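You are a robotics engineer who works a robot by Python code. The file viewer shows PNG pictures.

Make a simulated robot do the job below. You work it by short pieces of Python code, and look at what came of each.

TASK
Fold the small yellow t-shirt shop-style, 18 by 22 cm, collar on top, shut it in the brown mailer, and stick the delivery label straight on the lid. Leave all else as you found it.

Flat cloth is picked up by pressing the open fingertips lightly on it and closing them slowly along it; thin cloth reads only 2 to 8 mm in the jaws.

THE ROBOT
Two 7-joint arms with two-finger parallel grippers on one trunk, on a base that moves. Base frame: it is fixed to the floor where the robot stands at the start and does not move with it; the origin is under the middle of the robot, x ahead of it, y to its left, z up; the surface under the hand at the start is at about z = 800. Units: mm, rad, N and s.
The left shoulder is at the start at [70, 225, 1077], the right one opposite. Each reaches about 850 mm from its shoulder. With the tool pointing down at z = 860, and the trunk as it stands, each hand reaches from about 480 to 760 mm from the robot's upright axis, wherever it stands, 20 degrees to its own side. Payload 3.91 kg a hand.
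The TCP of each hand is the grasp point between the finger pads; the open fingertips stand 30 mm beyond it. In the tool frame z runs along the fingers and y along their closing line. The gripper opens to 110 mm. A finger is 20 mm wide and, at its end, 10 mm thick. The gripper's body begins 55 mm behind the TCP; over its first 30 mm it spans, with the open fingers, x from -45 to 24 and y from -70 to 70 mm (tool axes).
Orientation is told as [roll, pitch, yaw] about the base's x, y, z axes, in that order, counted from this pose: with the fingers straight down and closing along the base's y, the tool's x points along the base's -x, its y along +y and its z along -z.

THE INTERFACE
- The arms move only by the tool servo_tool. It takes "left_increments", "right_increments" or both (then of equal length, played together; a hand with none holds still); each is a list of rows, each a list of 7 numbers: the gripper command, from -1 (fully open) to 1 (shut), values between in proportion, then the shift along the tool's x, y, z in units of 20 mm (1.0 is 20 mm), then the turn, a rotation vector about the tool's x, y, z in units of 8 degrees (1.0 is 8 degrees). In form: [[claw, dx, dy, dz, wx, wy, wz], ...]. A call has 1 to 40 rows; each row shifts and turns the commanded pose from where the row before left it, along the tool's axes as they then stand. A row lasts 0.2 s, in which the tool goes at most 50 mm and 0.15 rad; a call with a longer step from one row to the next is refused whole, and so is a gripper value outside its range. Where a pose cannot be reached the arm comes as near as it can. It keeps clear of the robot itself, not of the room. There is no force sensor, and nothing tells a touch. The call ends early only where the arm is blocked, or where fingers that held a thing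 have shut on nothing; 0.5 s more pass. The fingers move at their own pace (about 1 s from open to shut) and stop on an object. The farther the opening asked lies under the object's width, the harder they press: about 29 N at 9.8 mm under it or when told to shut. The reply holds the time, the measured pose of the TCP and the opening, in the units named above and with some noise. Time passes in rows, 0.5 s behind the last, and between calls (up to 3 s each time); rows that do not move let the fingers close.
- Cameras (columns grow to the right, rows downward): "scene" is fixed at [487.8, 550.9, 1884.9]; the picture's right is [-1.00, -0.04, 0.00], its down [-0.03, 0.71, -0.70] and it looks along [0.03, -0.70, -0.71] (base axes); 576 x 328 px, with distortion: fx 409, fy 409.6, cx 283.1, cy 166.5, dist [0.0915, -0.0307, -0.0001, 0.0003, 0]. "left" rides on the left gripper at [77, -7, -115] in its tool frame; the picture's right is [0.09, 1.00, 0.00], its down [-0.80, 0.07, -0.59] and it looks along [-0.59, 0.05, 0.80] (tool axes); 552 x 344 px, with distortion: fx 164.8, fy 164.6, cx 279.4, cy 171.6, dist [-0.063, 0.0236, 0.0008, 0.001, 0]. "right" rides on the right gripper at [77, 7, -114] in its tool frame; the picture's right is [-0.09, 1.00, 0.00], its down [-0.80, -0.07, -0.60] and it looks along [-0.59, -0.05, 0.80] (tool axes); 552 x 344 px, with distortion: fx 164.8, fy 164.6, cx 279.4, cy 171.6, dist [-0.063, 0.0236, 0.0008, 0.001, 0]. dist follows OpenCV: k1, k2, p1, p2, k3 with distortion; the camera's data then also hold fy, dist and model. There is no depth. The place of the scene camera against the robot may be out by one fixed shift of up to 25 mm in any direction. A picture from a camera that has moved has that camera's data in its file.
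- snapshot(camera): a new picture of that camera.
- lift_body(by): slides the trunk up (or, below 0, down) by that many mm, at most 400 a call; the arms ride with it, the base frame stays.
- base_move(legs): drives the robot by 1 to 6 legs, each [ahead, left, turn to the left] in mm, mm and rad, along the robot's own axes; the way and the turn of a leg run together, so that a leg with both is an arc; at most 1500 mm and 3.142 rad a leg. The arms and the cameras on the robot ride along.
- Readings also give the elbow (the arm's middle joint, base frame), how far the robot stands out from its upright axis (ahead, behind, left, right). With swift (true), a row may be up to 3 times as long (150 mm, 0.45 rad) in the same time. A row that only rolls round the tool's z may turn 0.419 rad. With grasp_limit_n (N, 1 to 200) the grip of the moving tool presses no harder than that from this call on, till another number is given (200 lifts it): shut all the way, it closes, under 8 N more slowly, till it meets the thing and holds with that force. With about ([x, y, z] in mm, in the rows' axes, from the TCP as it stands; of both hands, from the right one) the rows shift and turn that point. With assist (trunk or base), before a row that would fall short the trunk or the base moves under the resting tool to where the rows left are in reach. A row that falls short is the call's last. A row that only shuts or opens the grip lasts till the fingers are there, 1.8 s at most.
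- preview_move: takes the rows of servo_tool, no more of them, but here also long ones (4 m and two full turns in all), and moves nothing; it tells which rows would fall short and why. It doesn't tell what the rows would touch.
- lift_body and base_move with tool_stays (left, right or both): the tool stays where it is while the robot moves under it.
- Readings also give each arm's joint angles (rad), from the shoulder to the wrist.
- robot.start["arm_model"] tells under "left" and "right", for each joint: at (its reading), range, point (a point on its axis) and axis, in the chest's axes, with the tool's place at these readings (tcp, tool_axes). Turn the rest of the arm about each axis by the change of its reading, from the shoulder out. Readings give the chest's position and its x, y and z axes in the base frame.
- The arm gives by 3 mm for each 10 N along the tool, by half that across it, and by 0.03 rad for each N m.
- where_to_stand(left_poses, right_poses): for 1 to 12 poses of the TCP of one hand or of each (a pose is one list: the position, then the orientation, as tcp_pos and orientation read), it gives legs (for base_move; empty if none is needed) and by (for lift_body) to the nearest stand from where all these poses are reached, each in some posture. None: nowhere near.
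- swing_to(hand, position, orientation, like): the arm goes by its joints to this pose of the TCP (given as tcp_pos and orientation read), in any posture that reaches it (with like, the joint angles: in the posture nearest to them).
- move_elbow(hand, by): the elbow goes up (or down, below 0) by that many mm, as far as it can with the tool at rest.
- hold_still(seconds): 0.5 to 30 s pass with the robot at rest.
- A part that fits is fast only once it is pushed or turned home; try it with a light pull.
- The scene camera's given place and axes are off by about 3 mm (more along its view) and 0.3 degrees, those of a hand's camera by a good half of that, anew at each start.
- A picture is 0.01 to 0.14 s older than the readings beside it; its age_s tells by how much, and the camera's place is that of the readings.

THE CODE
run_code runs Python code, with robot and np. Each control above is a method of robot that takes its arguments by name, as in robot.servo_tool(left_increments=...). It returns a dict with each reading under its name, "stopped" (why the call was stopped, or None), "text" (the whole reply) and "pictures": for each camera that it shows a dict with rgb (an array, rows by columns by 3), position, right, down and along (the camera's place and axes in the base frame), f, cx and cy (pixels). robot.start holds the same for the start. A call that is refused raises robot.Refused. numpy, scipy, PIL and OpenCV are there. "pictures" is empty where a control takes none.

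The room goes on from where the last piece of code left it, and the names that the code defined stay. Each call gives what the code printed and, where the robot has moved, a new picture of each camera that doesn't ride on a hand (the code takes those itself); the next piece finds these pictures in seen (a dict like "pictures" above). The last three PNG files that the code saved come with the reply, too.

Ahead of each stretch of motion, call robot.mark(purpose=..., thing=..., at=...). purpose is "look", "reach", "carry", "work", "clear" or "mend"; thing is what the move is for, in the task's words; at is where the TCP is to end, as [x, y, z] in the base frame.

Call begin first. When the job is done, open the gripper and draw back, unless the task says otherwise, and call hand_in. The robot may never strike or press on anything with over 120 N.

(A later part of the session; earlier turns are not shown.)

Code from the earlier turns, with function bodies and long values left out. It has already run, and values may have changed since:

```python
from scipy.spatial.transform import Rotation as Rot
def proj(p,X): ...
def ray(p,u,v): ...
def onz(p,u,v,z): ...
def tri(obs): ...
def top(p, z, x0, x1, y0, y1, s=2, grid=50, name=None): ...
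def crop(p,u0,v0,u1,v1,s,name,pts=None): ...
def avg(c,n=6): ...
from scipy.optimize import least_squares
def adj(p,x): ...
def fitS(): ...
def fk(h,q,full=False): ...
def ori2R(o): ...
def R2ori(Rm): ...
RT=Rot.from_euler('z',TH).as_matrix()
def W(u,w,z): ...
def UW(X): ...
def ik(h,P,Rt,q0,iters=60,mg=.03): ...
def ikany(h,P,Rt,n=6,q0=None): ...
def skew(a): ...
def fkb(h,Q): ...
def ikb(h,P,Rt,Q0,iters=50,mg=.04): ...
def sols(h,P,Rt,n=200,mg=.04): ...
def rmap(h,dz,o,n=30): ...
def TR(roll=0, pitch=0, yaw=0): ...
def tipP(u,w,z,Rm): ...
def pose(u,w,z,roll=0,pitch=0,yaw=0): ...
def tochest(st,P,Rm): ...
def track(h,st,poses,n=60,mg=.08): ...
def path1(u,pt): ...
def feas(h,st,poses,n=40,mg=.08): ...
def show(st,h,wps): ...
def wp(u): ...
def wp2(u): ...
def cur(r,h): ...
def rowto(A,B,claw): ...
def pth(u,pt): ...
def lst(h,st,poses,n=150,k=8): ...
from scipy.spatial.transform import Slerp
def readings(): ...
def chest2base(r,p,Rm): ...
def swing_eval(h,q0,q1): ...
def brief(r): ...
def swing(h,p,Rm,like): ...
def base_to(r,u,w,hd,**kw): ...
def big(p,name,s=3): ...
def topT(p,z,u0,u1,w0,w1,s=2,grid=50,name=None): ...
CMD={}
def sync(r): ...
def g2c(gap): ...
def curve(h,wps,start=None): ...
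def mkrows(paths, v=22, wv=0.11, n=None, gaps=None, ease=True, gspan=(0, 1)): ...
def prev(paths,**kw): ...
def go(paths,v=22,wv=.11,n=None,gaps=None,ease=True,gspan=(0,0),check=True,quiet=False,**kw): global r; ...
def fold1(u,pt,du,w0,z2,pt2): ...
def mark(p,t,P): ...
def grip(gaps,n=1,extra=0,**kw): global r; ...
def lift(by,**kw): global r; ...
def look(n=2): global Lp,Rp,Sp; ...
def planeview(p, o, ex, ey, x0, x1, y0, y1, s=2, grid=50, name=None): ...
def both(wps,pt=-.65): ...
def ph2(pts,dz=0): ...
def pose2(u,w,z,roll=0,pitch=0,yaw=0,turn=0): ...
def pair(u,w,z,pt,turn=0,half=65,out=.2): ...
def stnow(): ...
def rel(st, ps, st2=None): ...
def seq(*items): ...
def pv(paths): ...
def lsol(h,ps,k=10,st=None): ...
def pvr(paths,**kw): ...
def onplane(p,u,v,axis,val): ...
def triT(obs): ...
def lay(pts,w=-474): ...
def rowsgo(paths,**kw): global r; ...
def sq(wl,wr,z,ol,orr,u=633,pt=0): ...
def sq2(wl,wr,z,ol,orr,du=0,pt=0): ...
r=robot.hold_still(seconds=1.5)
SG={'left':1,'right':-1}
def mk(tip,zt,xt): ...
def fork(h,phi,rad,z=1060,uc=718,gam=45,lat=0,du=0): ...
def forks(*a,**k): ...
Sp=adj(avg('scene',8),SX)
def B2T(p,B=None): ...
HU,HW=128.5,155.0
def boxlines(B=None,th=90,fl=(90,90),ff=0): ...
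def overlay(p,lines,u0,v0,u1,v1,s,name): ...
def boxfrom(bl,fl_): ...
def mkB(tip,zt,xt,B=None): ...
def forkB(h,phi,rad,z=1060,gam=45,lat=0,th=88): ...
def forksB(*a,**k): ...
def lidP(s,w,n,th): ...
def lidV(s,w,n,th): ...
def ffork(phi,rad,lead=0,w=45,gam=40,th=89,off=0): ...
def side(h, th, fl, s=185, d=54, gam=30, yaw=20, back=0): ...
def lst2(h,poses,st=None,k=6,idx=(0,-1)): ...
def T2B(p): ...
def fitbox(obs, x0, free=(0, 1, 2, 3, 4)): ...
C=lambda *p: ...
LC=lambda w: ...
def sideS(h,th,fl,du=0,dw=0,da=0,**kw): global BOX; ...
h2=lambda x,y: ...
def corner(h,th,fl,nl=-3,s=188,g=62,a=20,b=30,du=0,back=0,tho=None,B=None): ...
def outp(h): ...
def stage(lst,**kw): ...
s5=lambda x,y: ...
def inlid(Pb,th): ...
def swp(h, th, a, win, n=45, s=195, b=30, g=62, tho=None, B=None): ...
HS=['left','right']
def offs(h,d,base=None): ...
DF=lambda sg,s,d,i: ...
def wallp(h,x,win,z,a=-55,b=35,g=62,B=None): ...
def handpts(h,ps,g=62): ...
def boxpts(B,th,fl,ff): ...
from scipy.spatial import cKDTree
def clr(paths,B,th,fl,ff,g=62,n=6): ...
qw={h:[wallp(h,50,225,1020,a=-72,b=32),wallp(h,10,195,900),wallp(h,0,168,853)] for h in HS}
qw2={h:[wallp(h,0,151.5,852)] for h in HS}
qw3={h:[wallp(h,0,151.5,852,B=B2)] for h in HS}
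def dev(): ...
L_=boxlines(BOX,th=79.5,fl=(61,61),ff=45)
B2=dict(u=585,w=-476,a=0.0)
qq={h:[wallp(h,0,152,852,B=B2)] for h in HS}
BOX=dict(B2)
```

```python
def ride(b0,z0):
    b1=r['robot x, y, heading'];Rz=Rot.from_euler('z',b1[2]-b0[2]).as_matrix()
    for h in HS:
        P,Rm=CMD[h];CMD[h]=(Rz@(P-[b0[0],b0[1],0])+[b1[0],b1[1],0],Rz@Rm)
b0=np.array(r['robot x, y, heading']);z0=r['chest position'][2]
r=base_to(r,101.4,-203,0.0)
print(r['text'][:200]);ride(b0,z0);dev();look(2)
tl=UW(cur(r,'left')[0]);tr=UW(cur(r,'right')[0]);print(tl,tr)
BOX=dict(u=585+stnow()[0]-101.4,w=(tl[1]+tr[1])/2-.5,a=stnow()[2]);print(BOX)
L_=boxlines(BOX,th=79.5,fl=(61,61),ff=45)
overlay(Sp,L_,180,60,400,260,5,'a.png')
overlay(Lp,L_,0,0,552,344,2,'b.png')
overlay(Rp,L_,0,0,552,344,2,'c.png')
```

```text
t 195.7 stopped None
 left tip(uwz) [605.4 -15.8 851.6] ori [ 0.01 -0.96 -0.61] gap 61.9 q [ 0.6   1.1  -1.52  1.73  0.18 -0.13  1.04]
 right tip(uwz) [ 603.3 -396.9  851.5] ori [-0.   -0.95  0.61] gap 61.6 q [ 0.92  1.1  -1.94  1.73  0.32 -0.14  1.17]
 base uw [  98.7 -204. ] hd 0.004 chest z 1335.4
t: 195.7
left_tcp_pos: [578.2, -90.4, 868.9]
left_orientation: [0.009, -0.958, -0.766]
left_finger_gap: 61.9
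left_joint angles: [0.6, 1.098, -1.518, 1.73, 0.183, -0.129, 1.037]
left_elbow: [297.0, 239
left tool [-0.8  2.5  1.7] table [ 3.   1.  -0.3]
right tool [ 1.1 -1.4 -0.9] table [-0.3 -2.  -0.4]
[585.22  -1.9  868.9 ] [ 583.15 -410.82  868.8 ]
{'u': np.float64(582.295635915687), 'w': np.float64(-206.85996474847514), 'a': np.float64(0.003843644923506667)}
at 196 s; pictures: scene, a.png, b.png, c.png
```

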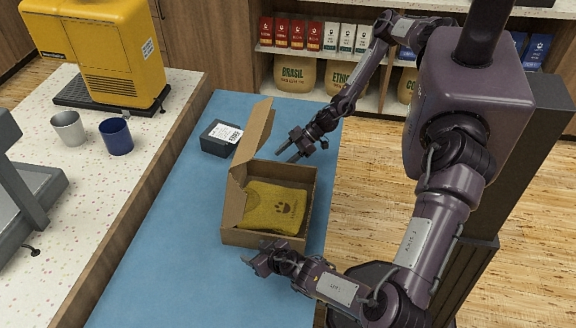

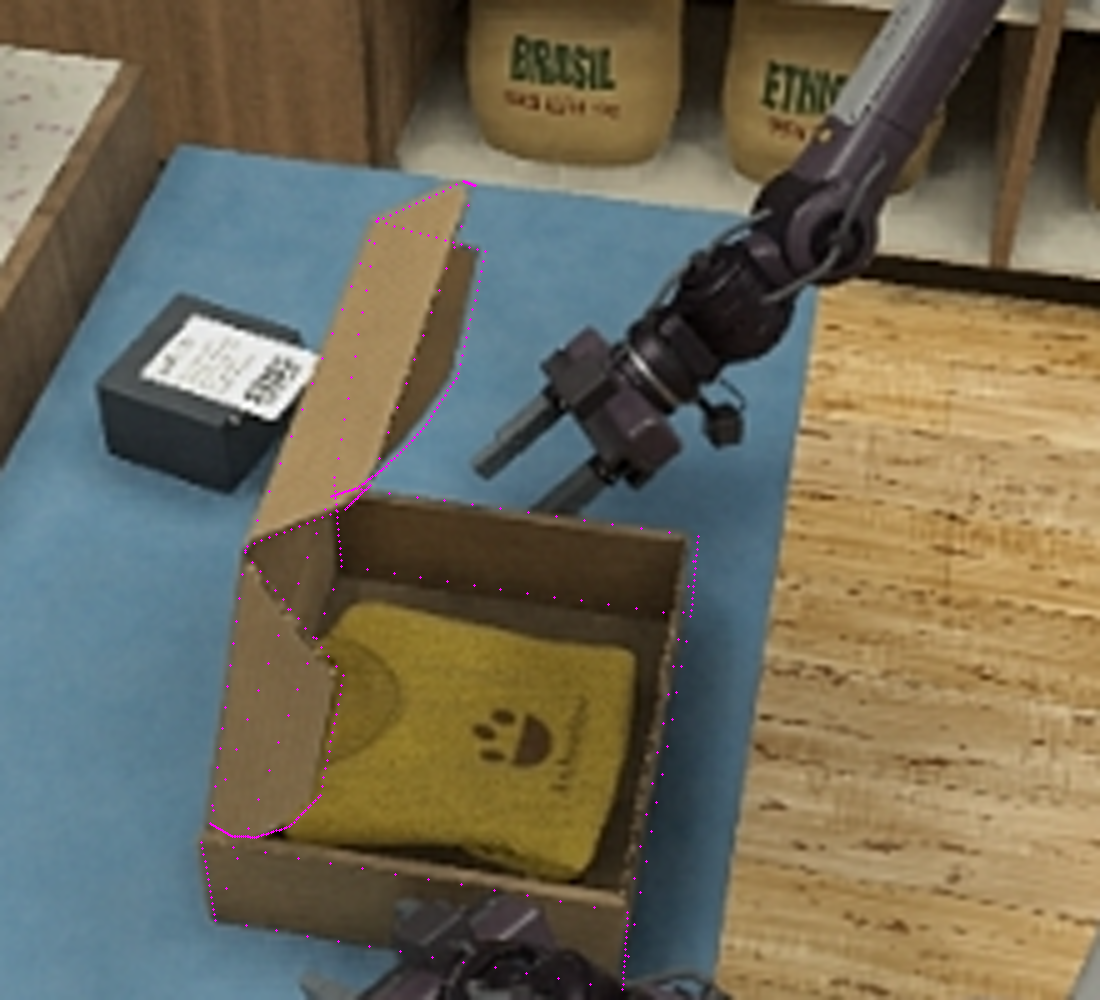

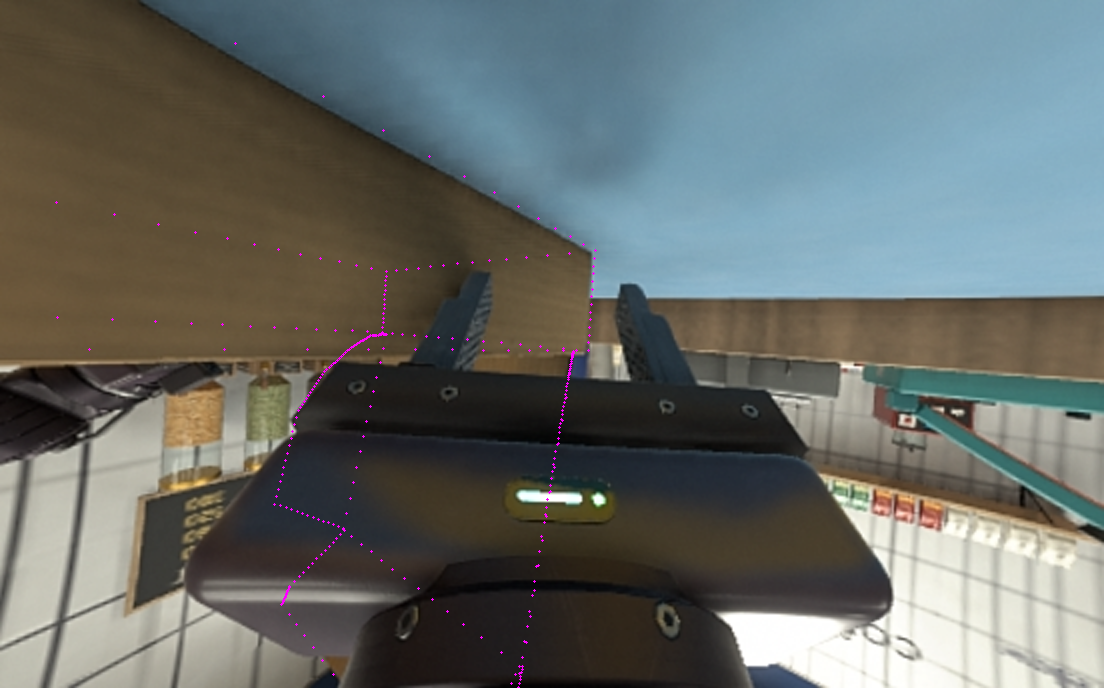

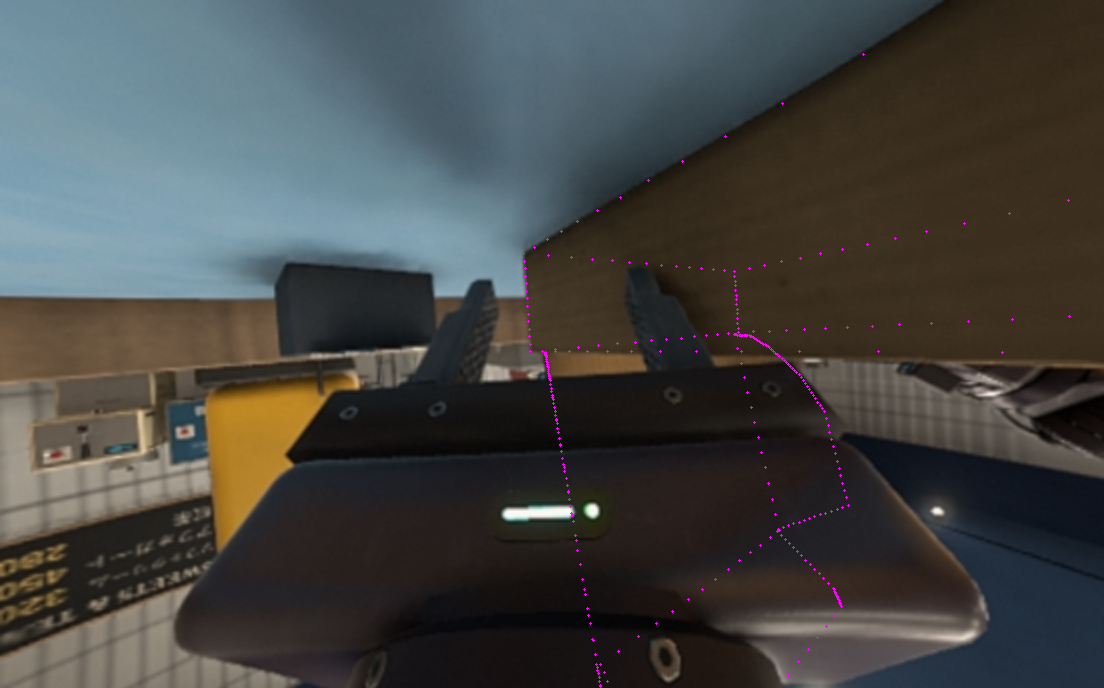

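```python
BOX=dict(u=583.5,w=-207.0,a=0.005)
qu={h:[wallp(h,0,185,875),wallp(h,15,222,980,a=-70,b=32),swp(h,79.5,-82,200,n=42,s=195)] for h in HS}
clr(qu,BOX,79.5,61,45)
print(pvr(qu,v=26,wv=.12))
mark('reach','mailer side flaps',qu['right'][-1][0])
go(qu,v=26,wv=.12)
dev();look(3)
L_=boxlines(BOX,th=79.5,fl=(61,61),ff=45)
overlay(Sp,L_,180,60,400,260,5,'a.png')
overlay(Lp,L_,0,0,552,344,2,'b.png')
overlay(Rp,L_,0,0,552,344,2,'c.png')
```

```text
left [ 9 14 17 19 24 30 43 56 53 47 49 41 35 31 26 19]
right [ 7 12 16 18 23 30 43 56 53 47 49 41 35 31 26 19]
every row is in reach
t 198.4 stopped None
 left tip(uwz) [ 640.3   34.9 1069. ] ori [ 0.08 -1.23 -0.21] gap 62.3 q [ 0.61  1.36 -1.34  2.24  0.5  -0.66  1.08]
 right tip(uwz) [ 639.4 -449.7 1069.1] ori [-0.08 -1.22  0.21] gap 62.3 q [ 1.    1.41 -1.75  2.24  0.51 -0.65  1.16]
 base uw [  98.7 -204. ] hd 0.004 chest z 1335.4
left tool [-0.9  0.6  2.7] table [ 2.9  0.2 -0.1]
right tool [-0.1 -1.3 -0.6] table [-0.3 -1.3  0.3]
at 198 s; pictures: scene, a.png, b.png, c.png
```

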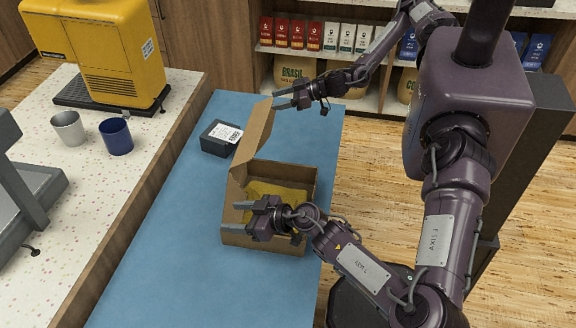

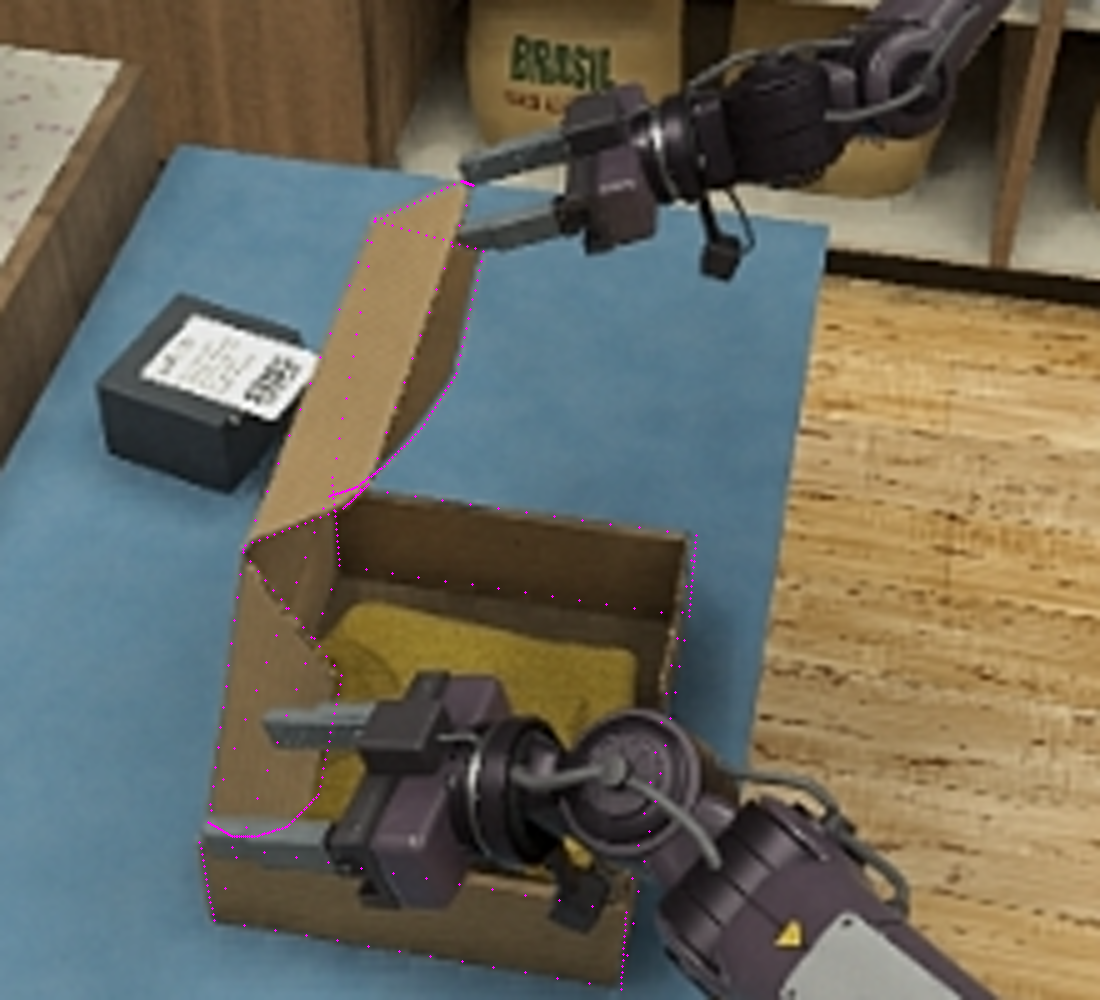

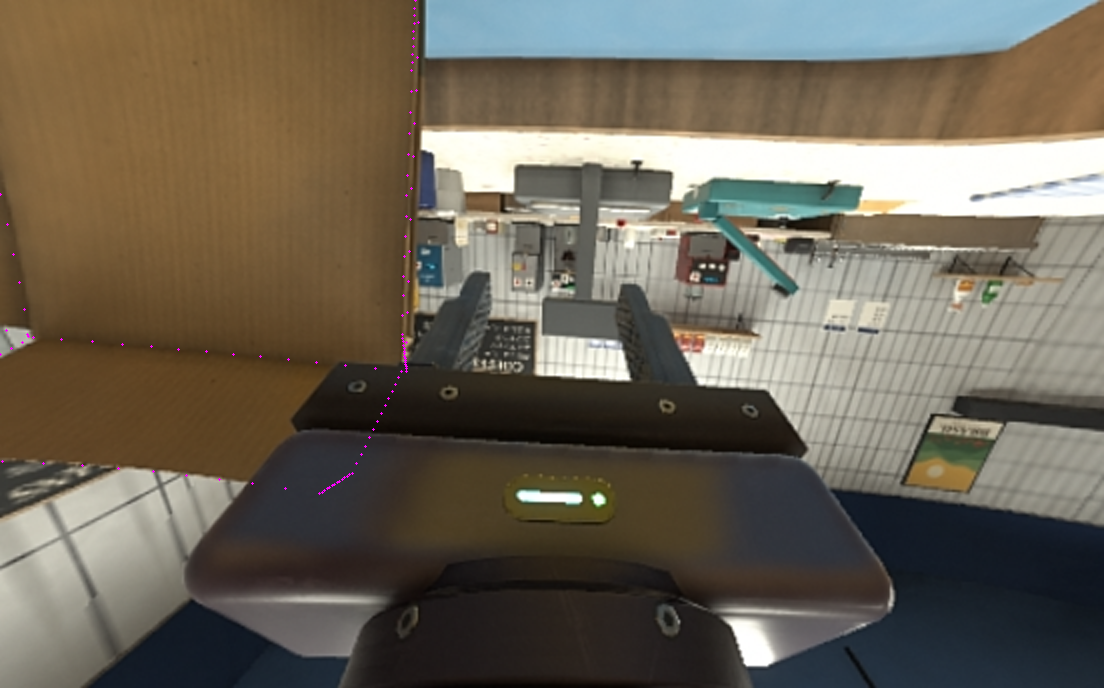

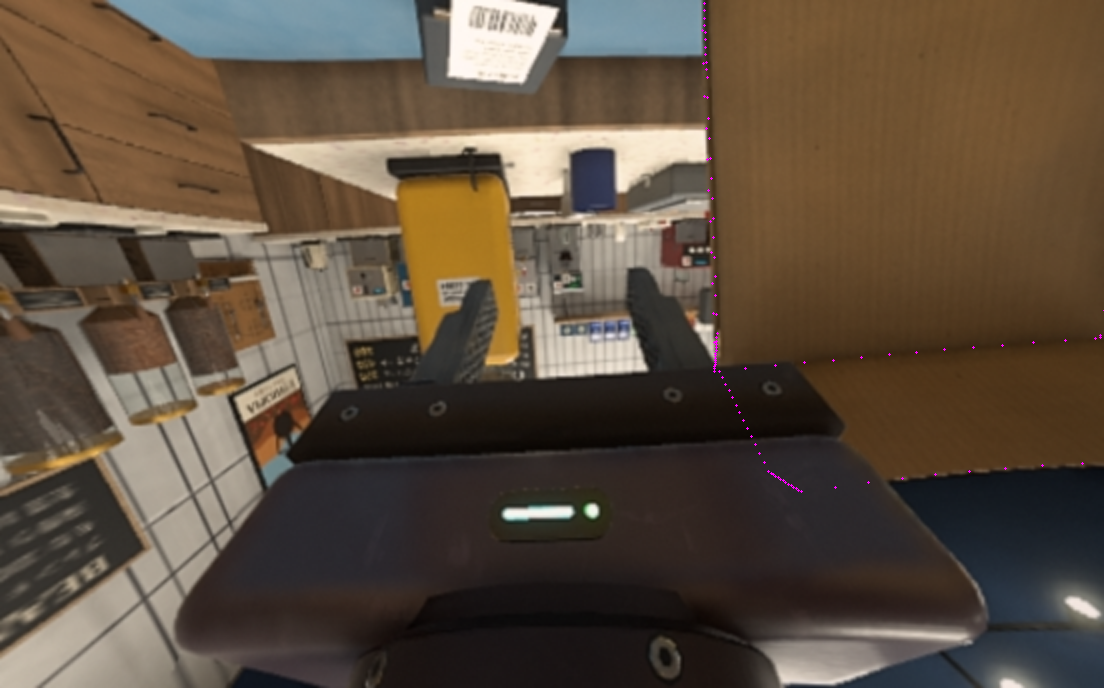

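```python
sync(r)
BOX=dict(u=583.5,w=-206.5,a=0.005)
qp={h:[swp(h,79.5,-83,143,n=44,s=195)] for h in HS}
mark('work','mailer side flaps',qp['right'][-1][0])
go(qp,v=11,wv=.1)
dev();look(3)
L_=boxlines(BOX,th=79.5,fl=(91,91),ff=45)
overlay(Sp,L_,180,60,400,260,5,'a.png')
overlay(Lp,L_,0,0,552,344,2,'b.png')
overlay(Rp,L_,0,0,552,344,2,'c.png')
```

```text
t 200.1 stopped None
 left tip(uwz) [ 635.2  -21.6 1068.2] ori [ 0.08 -1.23 -0.19] gap 61.9 q [ 0.64  1.16 -1.42  2.25  0.68 -0.82  0.86]
 right tip(uwz) [ 637.5 -391.3 1067.9] ori [-0.08 -1.23  0.2 ] gap 61.9 q [ 1.01  1.2  -1.82  2.24  0.72 -0.82  0.99]
 base uw [  98.7 -204. ] hd 0.004 chest z 1334.8
left tool [0.2 0.3 0.2] table [ 0.1  0.3 -0.3]
right tool [ 0.6 -0.7  0.7] table [ 0.5 -0.6 -0.8]
at 200 s; pictures: scene, a.png, b.png, c.png
```

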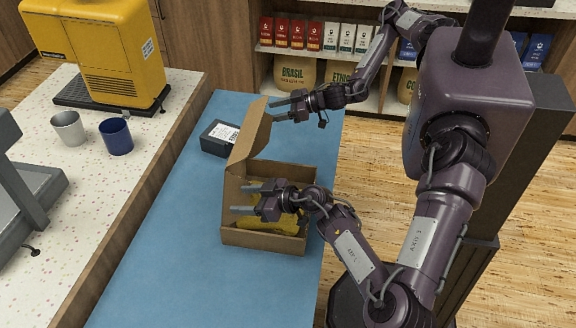

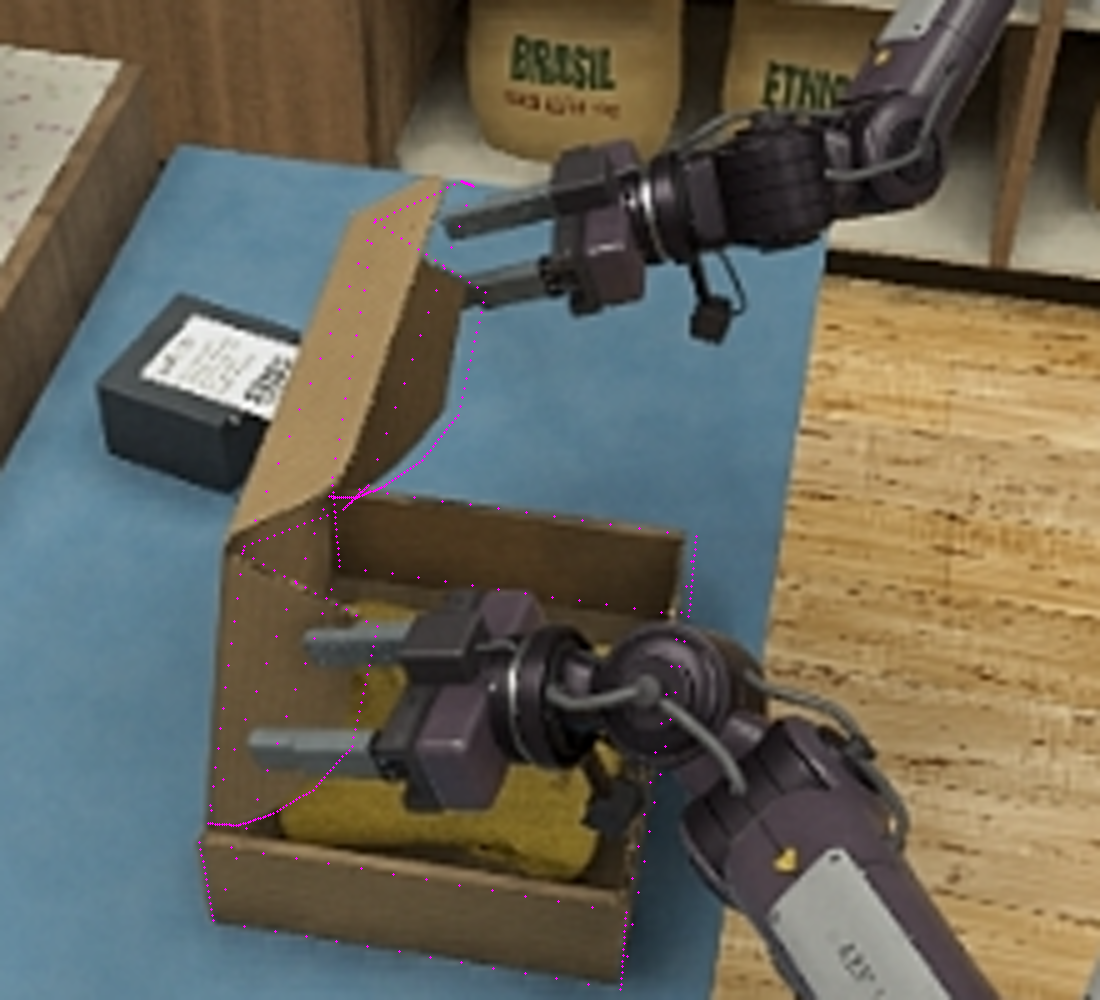

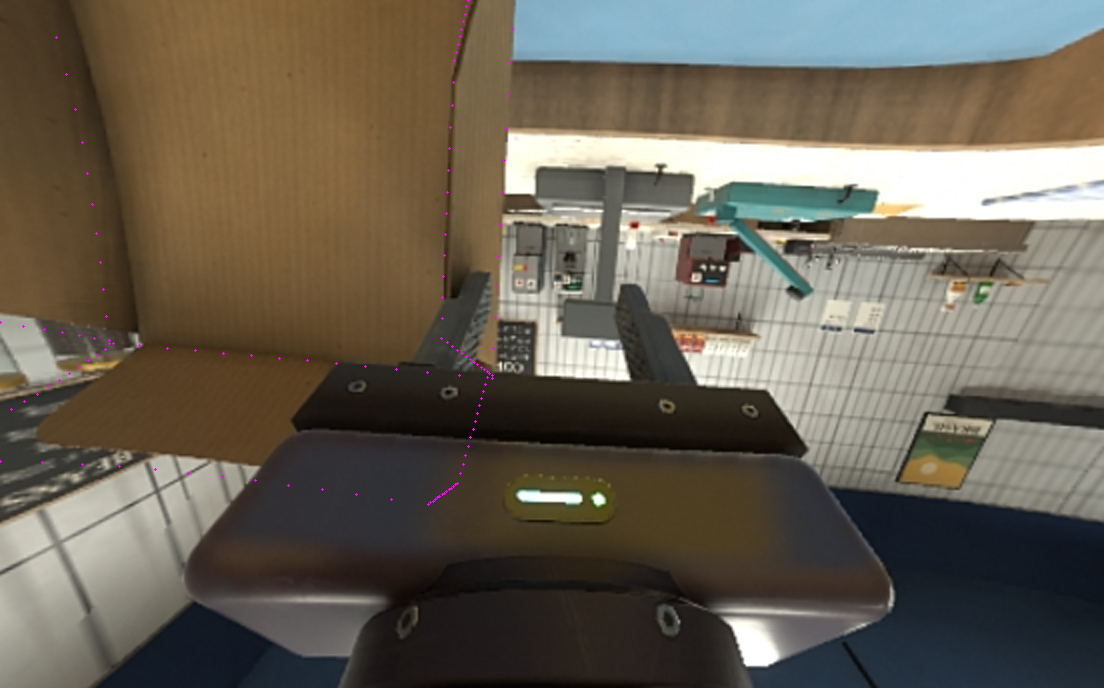

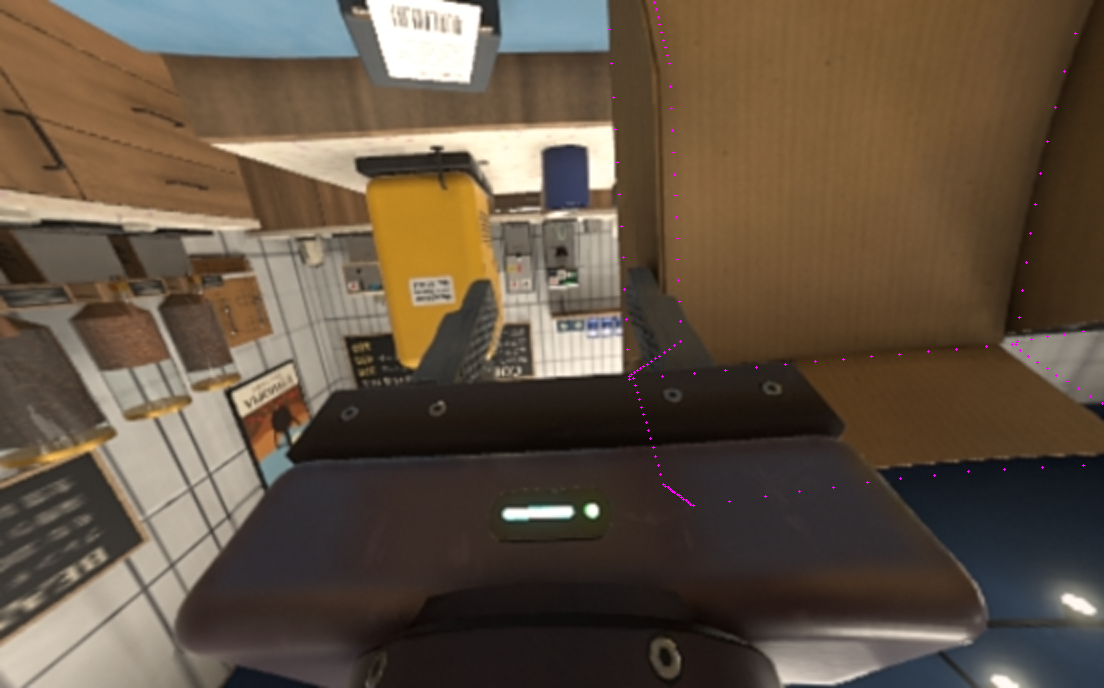

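```python
def fit2(pts,lns,x0,free):
    # x=[u,w,a,th,flL,flR,ff]; pts:(pic,fn(x),u,v); lns:(pic,fn(x)->(A,B),u,v)
    x0=np.array(x0,float)
    def res(y):
        x=x0.copy();x[list(free)]=y;B=dict(u=x[0],w=x[1],a=x[2]);o=[]
        for p,fn,u,v in pts: o+=list(proj(p,B2T(fn(x),B)@RT.T)[0]-[u,v])
        for p,fn,u,v in lns:
            A,Bq=B2T(np.array(fn(x)),B)@RT.T;d=ray(p,u,v);nn=np.cross(A-p['position'],Bq-p['position']);o.append(165*(nn@d)/np.linalg.norm(nn)/np.linalg.norm(d))
        return np.array(o)
    s=least_squares(res,x0[list(free)],x_scale=np.array([1,1,.005,.3,.5,.5,.5])[list(free)]);x=x0.copy();x[list(free)]=s.x
    print(x.round(3),s.fun.round(1));return x
PC=lambda *p:(lambda x:np.array(p,float))
PL=lambda s,w,n=0:(lambda x:lidP(s,w,n,x[3]))
def PF(sg,s,d,o=1.5):
    def f(x):
        a=np.radians(x[4] if sg>0 else x[5]);return lidP(s,sg*(142+d*np.cos(a)+o*np.sin(a)),d*np.sin(a)-o*np.cos(a),x[3])
    return f
def PT(w,d):
    return lambda x:lidP(249+d*np.cos(np.radians(x[6])),w,d*np.sin(np.radians(x[6])),x[3])
LN=lambda f,g:(lambda x:(f(x),g(x)))
s5=lambda x,y:(180+x/5-.5,60+y/5-.5)
pts=[(Sp,PL(249,-142),*s5(353,215)),(Sp,PL(249,142),*s5(226,543)),(Sp,PF(-1,217,75),*s5(466,283)),(Sp,PC(HU,HW,800),*s5(215,920)),(Sp,PC(-HU,HW,800),*s5(618,980)),(Sp,PC(-HU,-HW,882),*s5(686,535)),
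(Lp,PL(249,-142),*h2(143,345)),(Rp,PL(249,142),*h2(1003,342))]
lns=[(Lp,LN(PF(1,110,75),PF(1,217,75)),*h2(451,150)),(Lp,LN(PF(1,110,0),PF(1,217,0)),*h2(508,150)),(Rp,LN(PF(-1,110,75),PF(-1,217,75)),*h2(657,150)),(Rp,LN(PF(-1,110,0),PF(-1,217,0)),*h2(617,150))]
X=fit2(pts,lns,[584,-206.5,0,82,90,90,45],range(6))
Bt=dict(u=X[0],w=X[1],a=X[2]);L_=boxlines(Bt,th=X[3],fl=X[4:6],ff=45)
overlay(Sp,L_,180,60,400,260,5,'a.png')
overlay(Lp,L_,150,0,350,200,5,'b.png')
overlay(Rp,L_,210,0,410,200,5,'c.png')
BOX=Bt
for h in HS:
    P,Rm=cur(r,h);g=r[h+'_finger_gap'];sy=-SG[h]
    print(h,[inlid(P+Rm@[x,sy*(g/2+t),30],X[3]).round(1) for x in(-10,10) for t in (0,10)])
```

```text
[ 586.09 -207.13    0.03   81.44   93.17   90.35   45.  ] [-0.2  0.2  0.5  1.2  0.   0.  -0.1  0.9  1.2  1.   0.3 -0.7 -0.7 -2.4 -0.5  0.7 -0.   1.7  0.  -1.3]
left [array([201.6, 152.7,  44. ]), array([201.6, 142.8,  45.5]), array([184. , 154.1,  53.3]), array([184. , 144.2,  54.8])]
right [array([ 202.3, -154.3,   51. ]), array([ 202.2, -144.3,   52. ]), array([ 184.7, -155.4,   60.3]), array([ 184.5, -145.4,   61.3])]
at 200 s; pictures: a.png, b.png, c.png
```

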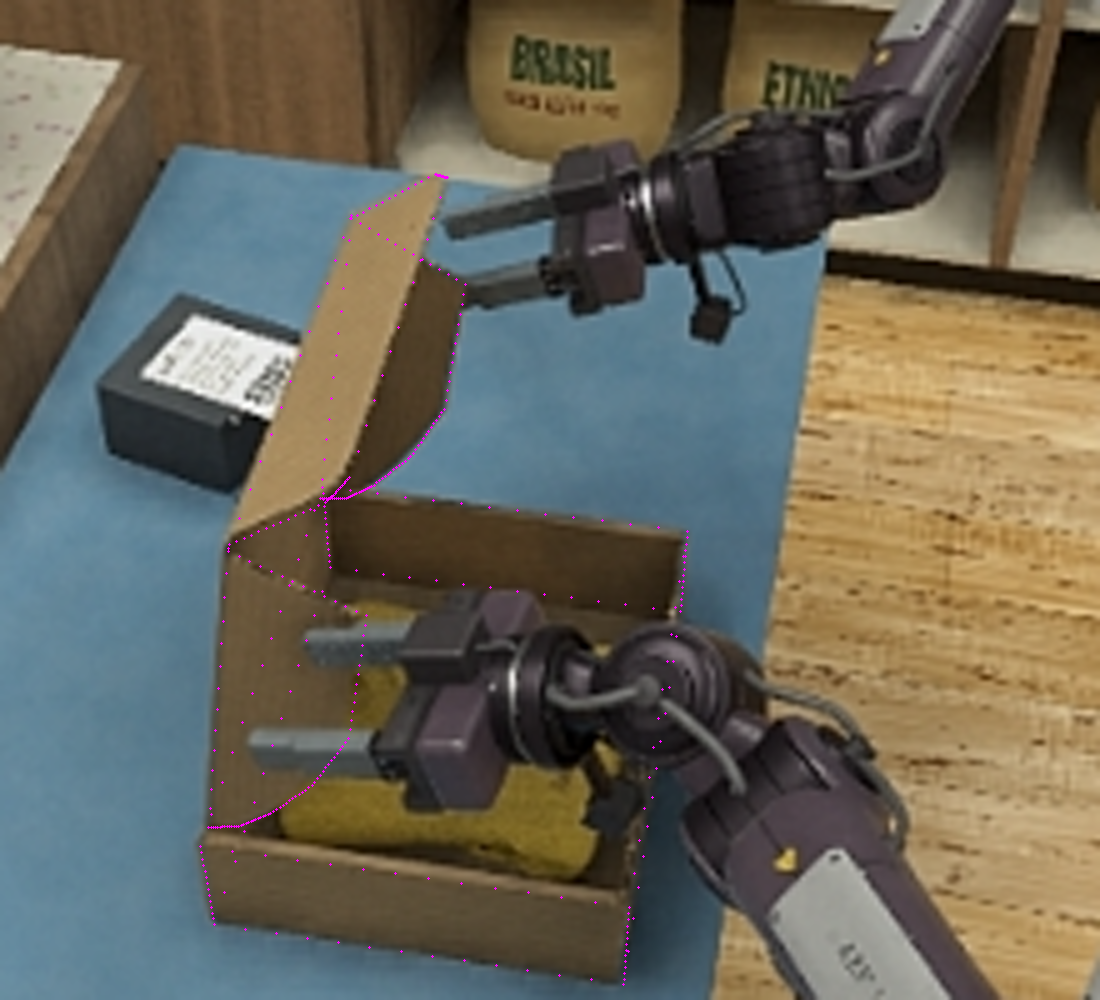

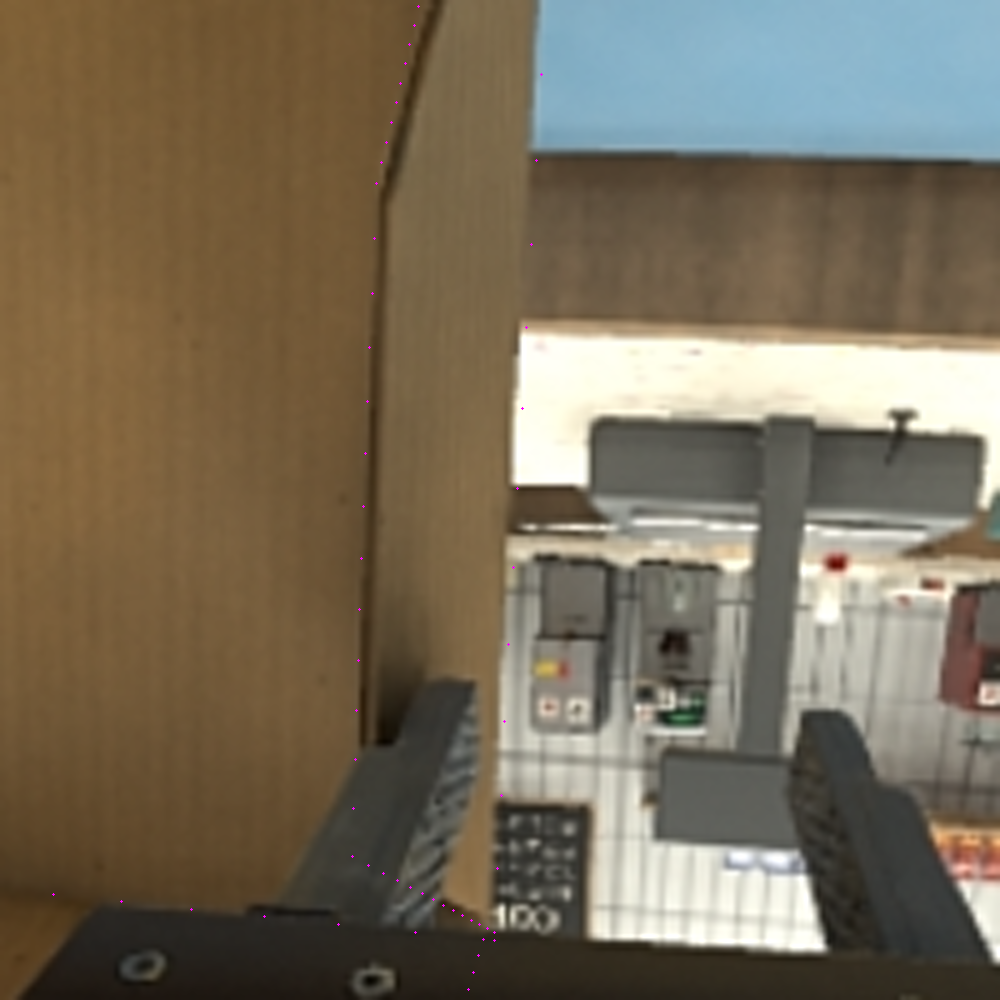

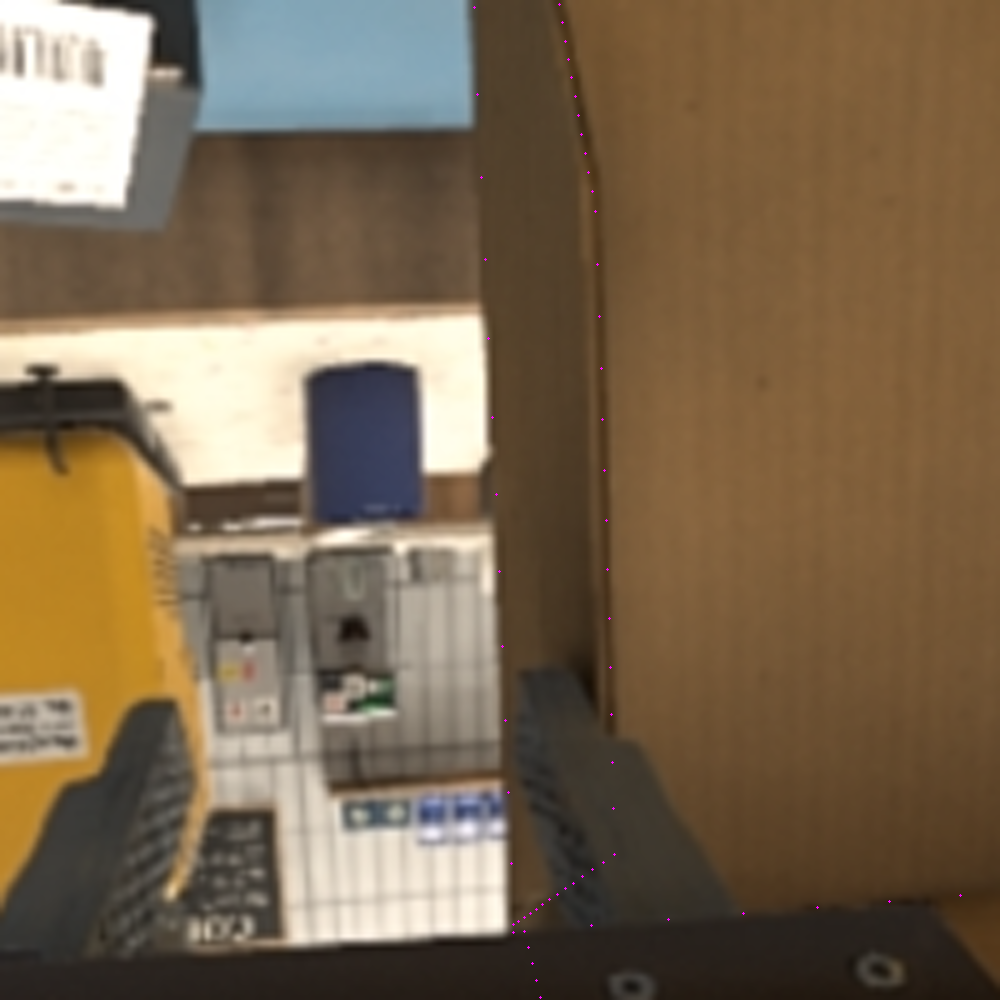

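```python
BOX=dict(u=586.0,w=-207.0,a=0.022);TH_=81.4
qs={h:[swp(h,TH_,a,w_,n=n_,s=s_) for a,w_,n_,s_ in [(-60,142.5,49,194),(-35,142,48,194),(-8,141.5,48,195),(18,140,49,196)]] for h in HS}
clr(qs,BOX,TH_,92,45)
print(pvr(qs,v=22,wv=.11))
mark('work','mailer lid and side flaps',qs['right'][-1][0])
go(qs,v=22,wv=.11)
dev();look(3)
L_=boxlines(BOX,th=TH_,fl=(94,94),ff=45)
overlay(Sp,L_,180,60,400,260,5,'a.png')
overlay(Lp,L_,0,0,552,344,2,'b.png')
overlay(Rp,L_,0,0,552,344,2,'c.png')
```

```text
left [ 2  3  4  6  8 11 12 14 16 17 18 18 18 18 18 19 19 18 18 18 19]
right [ 3  3  4  6  8 11 12 14 16 17 18 18 18 18 18 19 19 18 18 18 19]
every row is in reach
t 204.2 stopped None
 left tip(uwz) [ 666.   -69.4 1075.8] ori [ 0.25 -0.98 -2.08] gap 62.3 q [ 1.52  0.71 -1.74  1.1  -1.06  1.03  0.21]
 right tip(uwz) [ 672.8 -341.1 1075.6] ori [-0.27 -0.98  2.14] gap 62.3 q [ 1.68  0.7  -2.09  1.14 -0.64  1.2   0.47]
 base uw [  98.7 -204. ] hd 0.004 chest z 1336.2
left tool [ 0.1  0.  -0.6] table [0.1 0.5 0.3]
right tool [ 0.6 -0.4 -0.8] table [ 0.7 -0.8 -0. ]
at 204 s; pictures: scene, a.png, b.png, c.png
```

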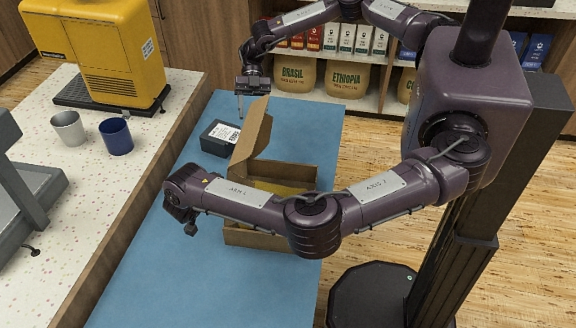

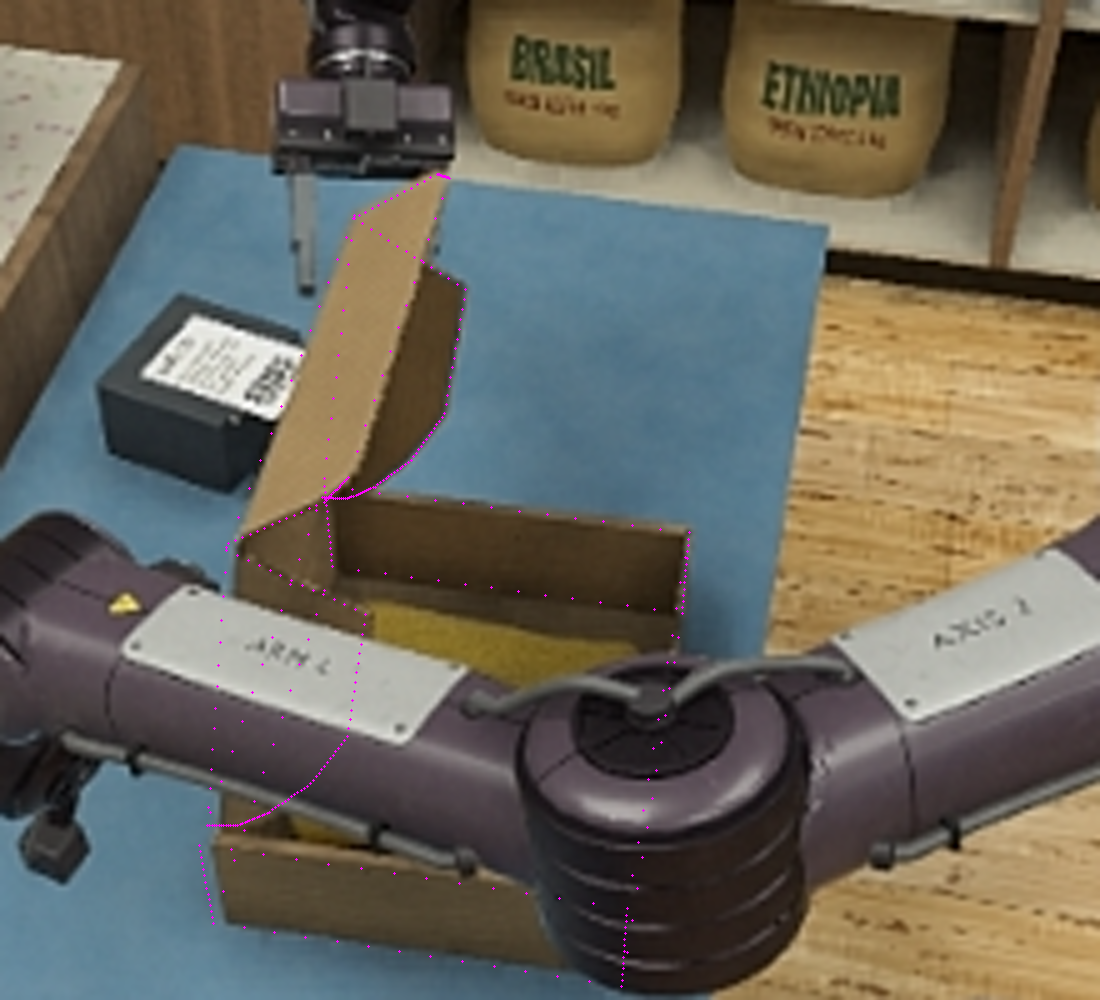

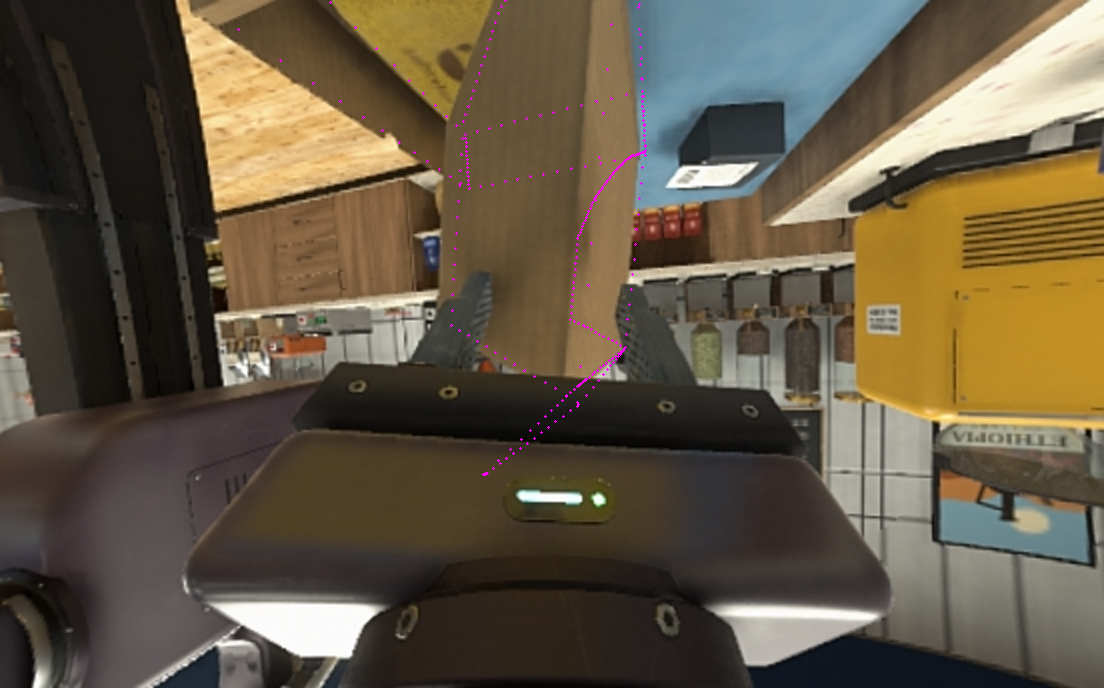

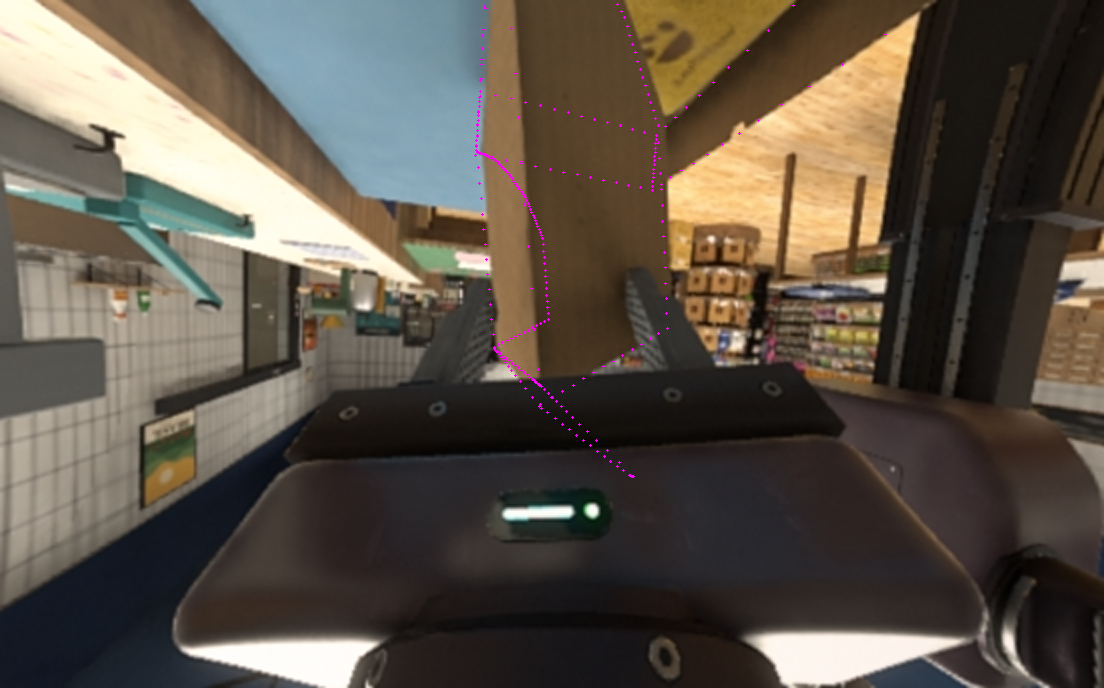

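```python
pts=[(Sp,PL(249,-142),*s5(354,212)),(Sp,PL(249,142),*s5(236,540)),(Sp,PF(-1,217,75),*s5(465,285)),(Sp,PC(HU,HW,800),*s5(226,920)),(Sp,PC(HU,HW,882),*s5(214,838)),(Sp,PC(-HU,-HW,882),*s5(690,528))]
lns=[(Lp,LN(PF(1,110,75),PF(1,217,75)),*h2(441,230)),(Lp,LN(PF(1,110,0),PF(1,217,0)),*h2(576,230)),(Rp,LN(PF(-1,110,75),PF(-1,217,75)),*h2(667,230)),(Rp,LN(PF(-1,110,0),PF(-1,217,0)),*h2(530,230)),
(Lp,LN(PL(50,-142,-1.5),PL(217,-142,-1.5)),*h2(633,230)),(Rp,LN(PL(50,142,-1.5),PL(217,142,-1.5)),*h2(487,230))]
X=fit2(pts,lns,[584,-206.5,0,82,90,90,45],range(6))
BOX=dict(u=X[0],w=X[1],a=X[2]);TH_=X[3]
for h in HS:
    P,Rm=cur(r,h);g=r[h+'_finger_gap']
    for sy in (-SG[h],SG[h]): print(h,[inlid(P+Rm@[x,sy*(g/2+t),30],X[3]).round(1) for x in(-10,10) for t in (0,10)])
L_=boxlines(BOX,th=X[3],fl=X[4:6],ff=45)
overlay(Sp,L_,180,60,400,260,5,'a.png')
overlay(Lp,L_,180,0,380,200,5,'b.png')
overlay(Rp,L_,180,0,380,200,5,'c.png')
```

```text
[ 580.46 -212.08    0.04   81.98   89.41   96.71   45.  ] [ 0.3  0.1  0.9  1.   0.4  0.2  0.5  0.5  0.2  1.3  0.7 -0.6  0.   1.2  0.   0.4  1.9  0.9]
left [array([203.3, 144.5,  39.2]), array([203.3, 147.8,  48.6]), array([186. , 153.9,  35.7]), array([186. , 157.2,  45.1])]
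left [array([203.6, 123.6, -19.5]), array([203.7, 120.2, -29. ]), array([186.3, 133. , -23. ]), array([186.4, 129.7, -32.4])]
right [array([ 203.6, -137.3,   44.8]), array([ 203.5, -140.2,   54.4]), array([ 186.3, -146.9,   41.6]), array([ 186.2, -149.8,   51.2])]
right [array([ 204.4, -119.1,  -14.8]), array([ 204.5, -116.2,  -24.4]), array([ 187.1, -128.7,  -18. ]), array([ 187.3, -125.8,  -27.5])]
at 204 s; pictures: a.png, b.png, c.png
```

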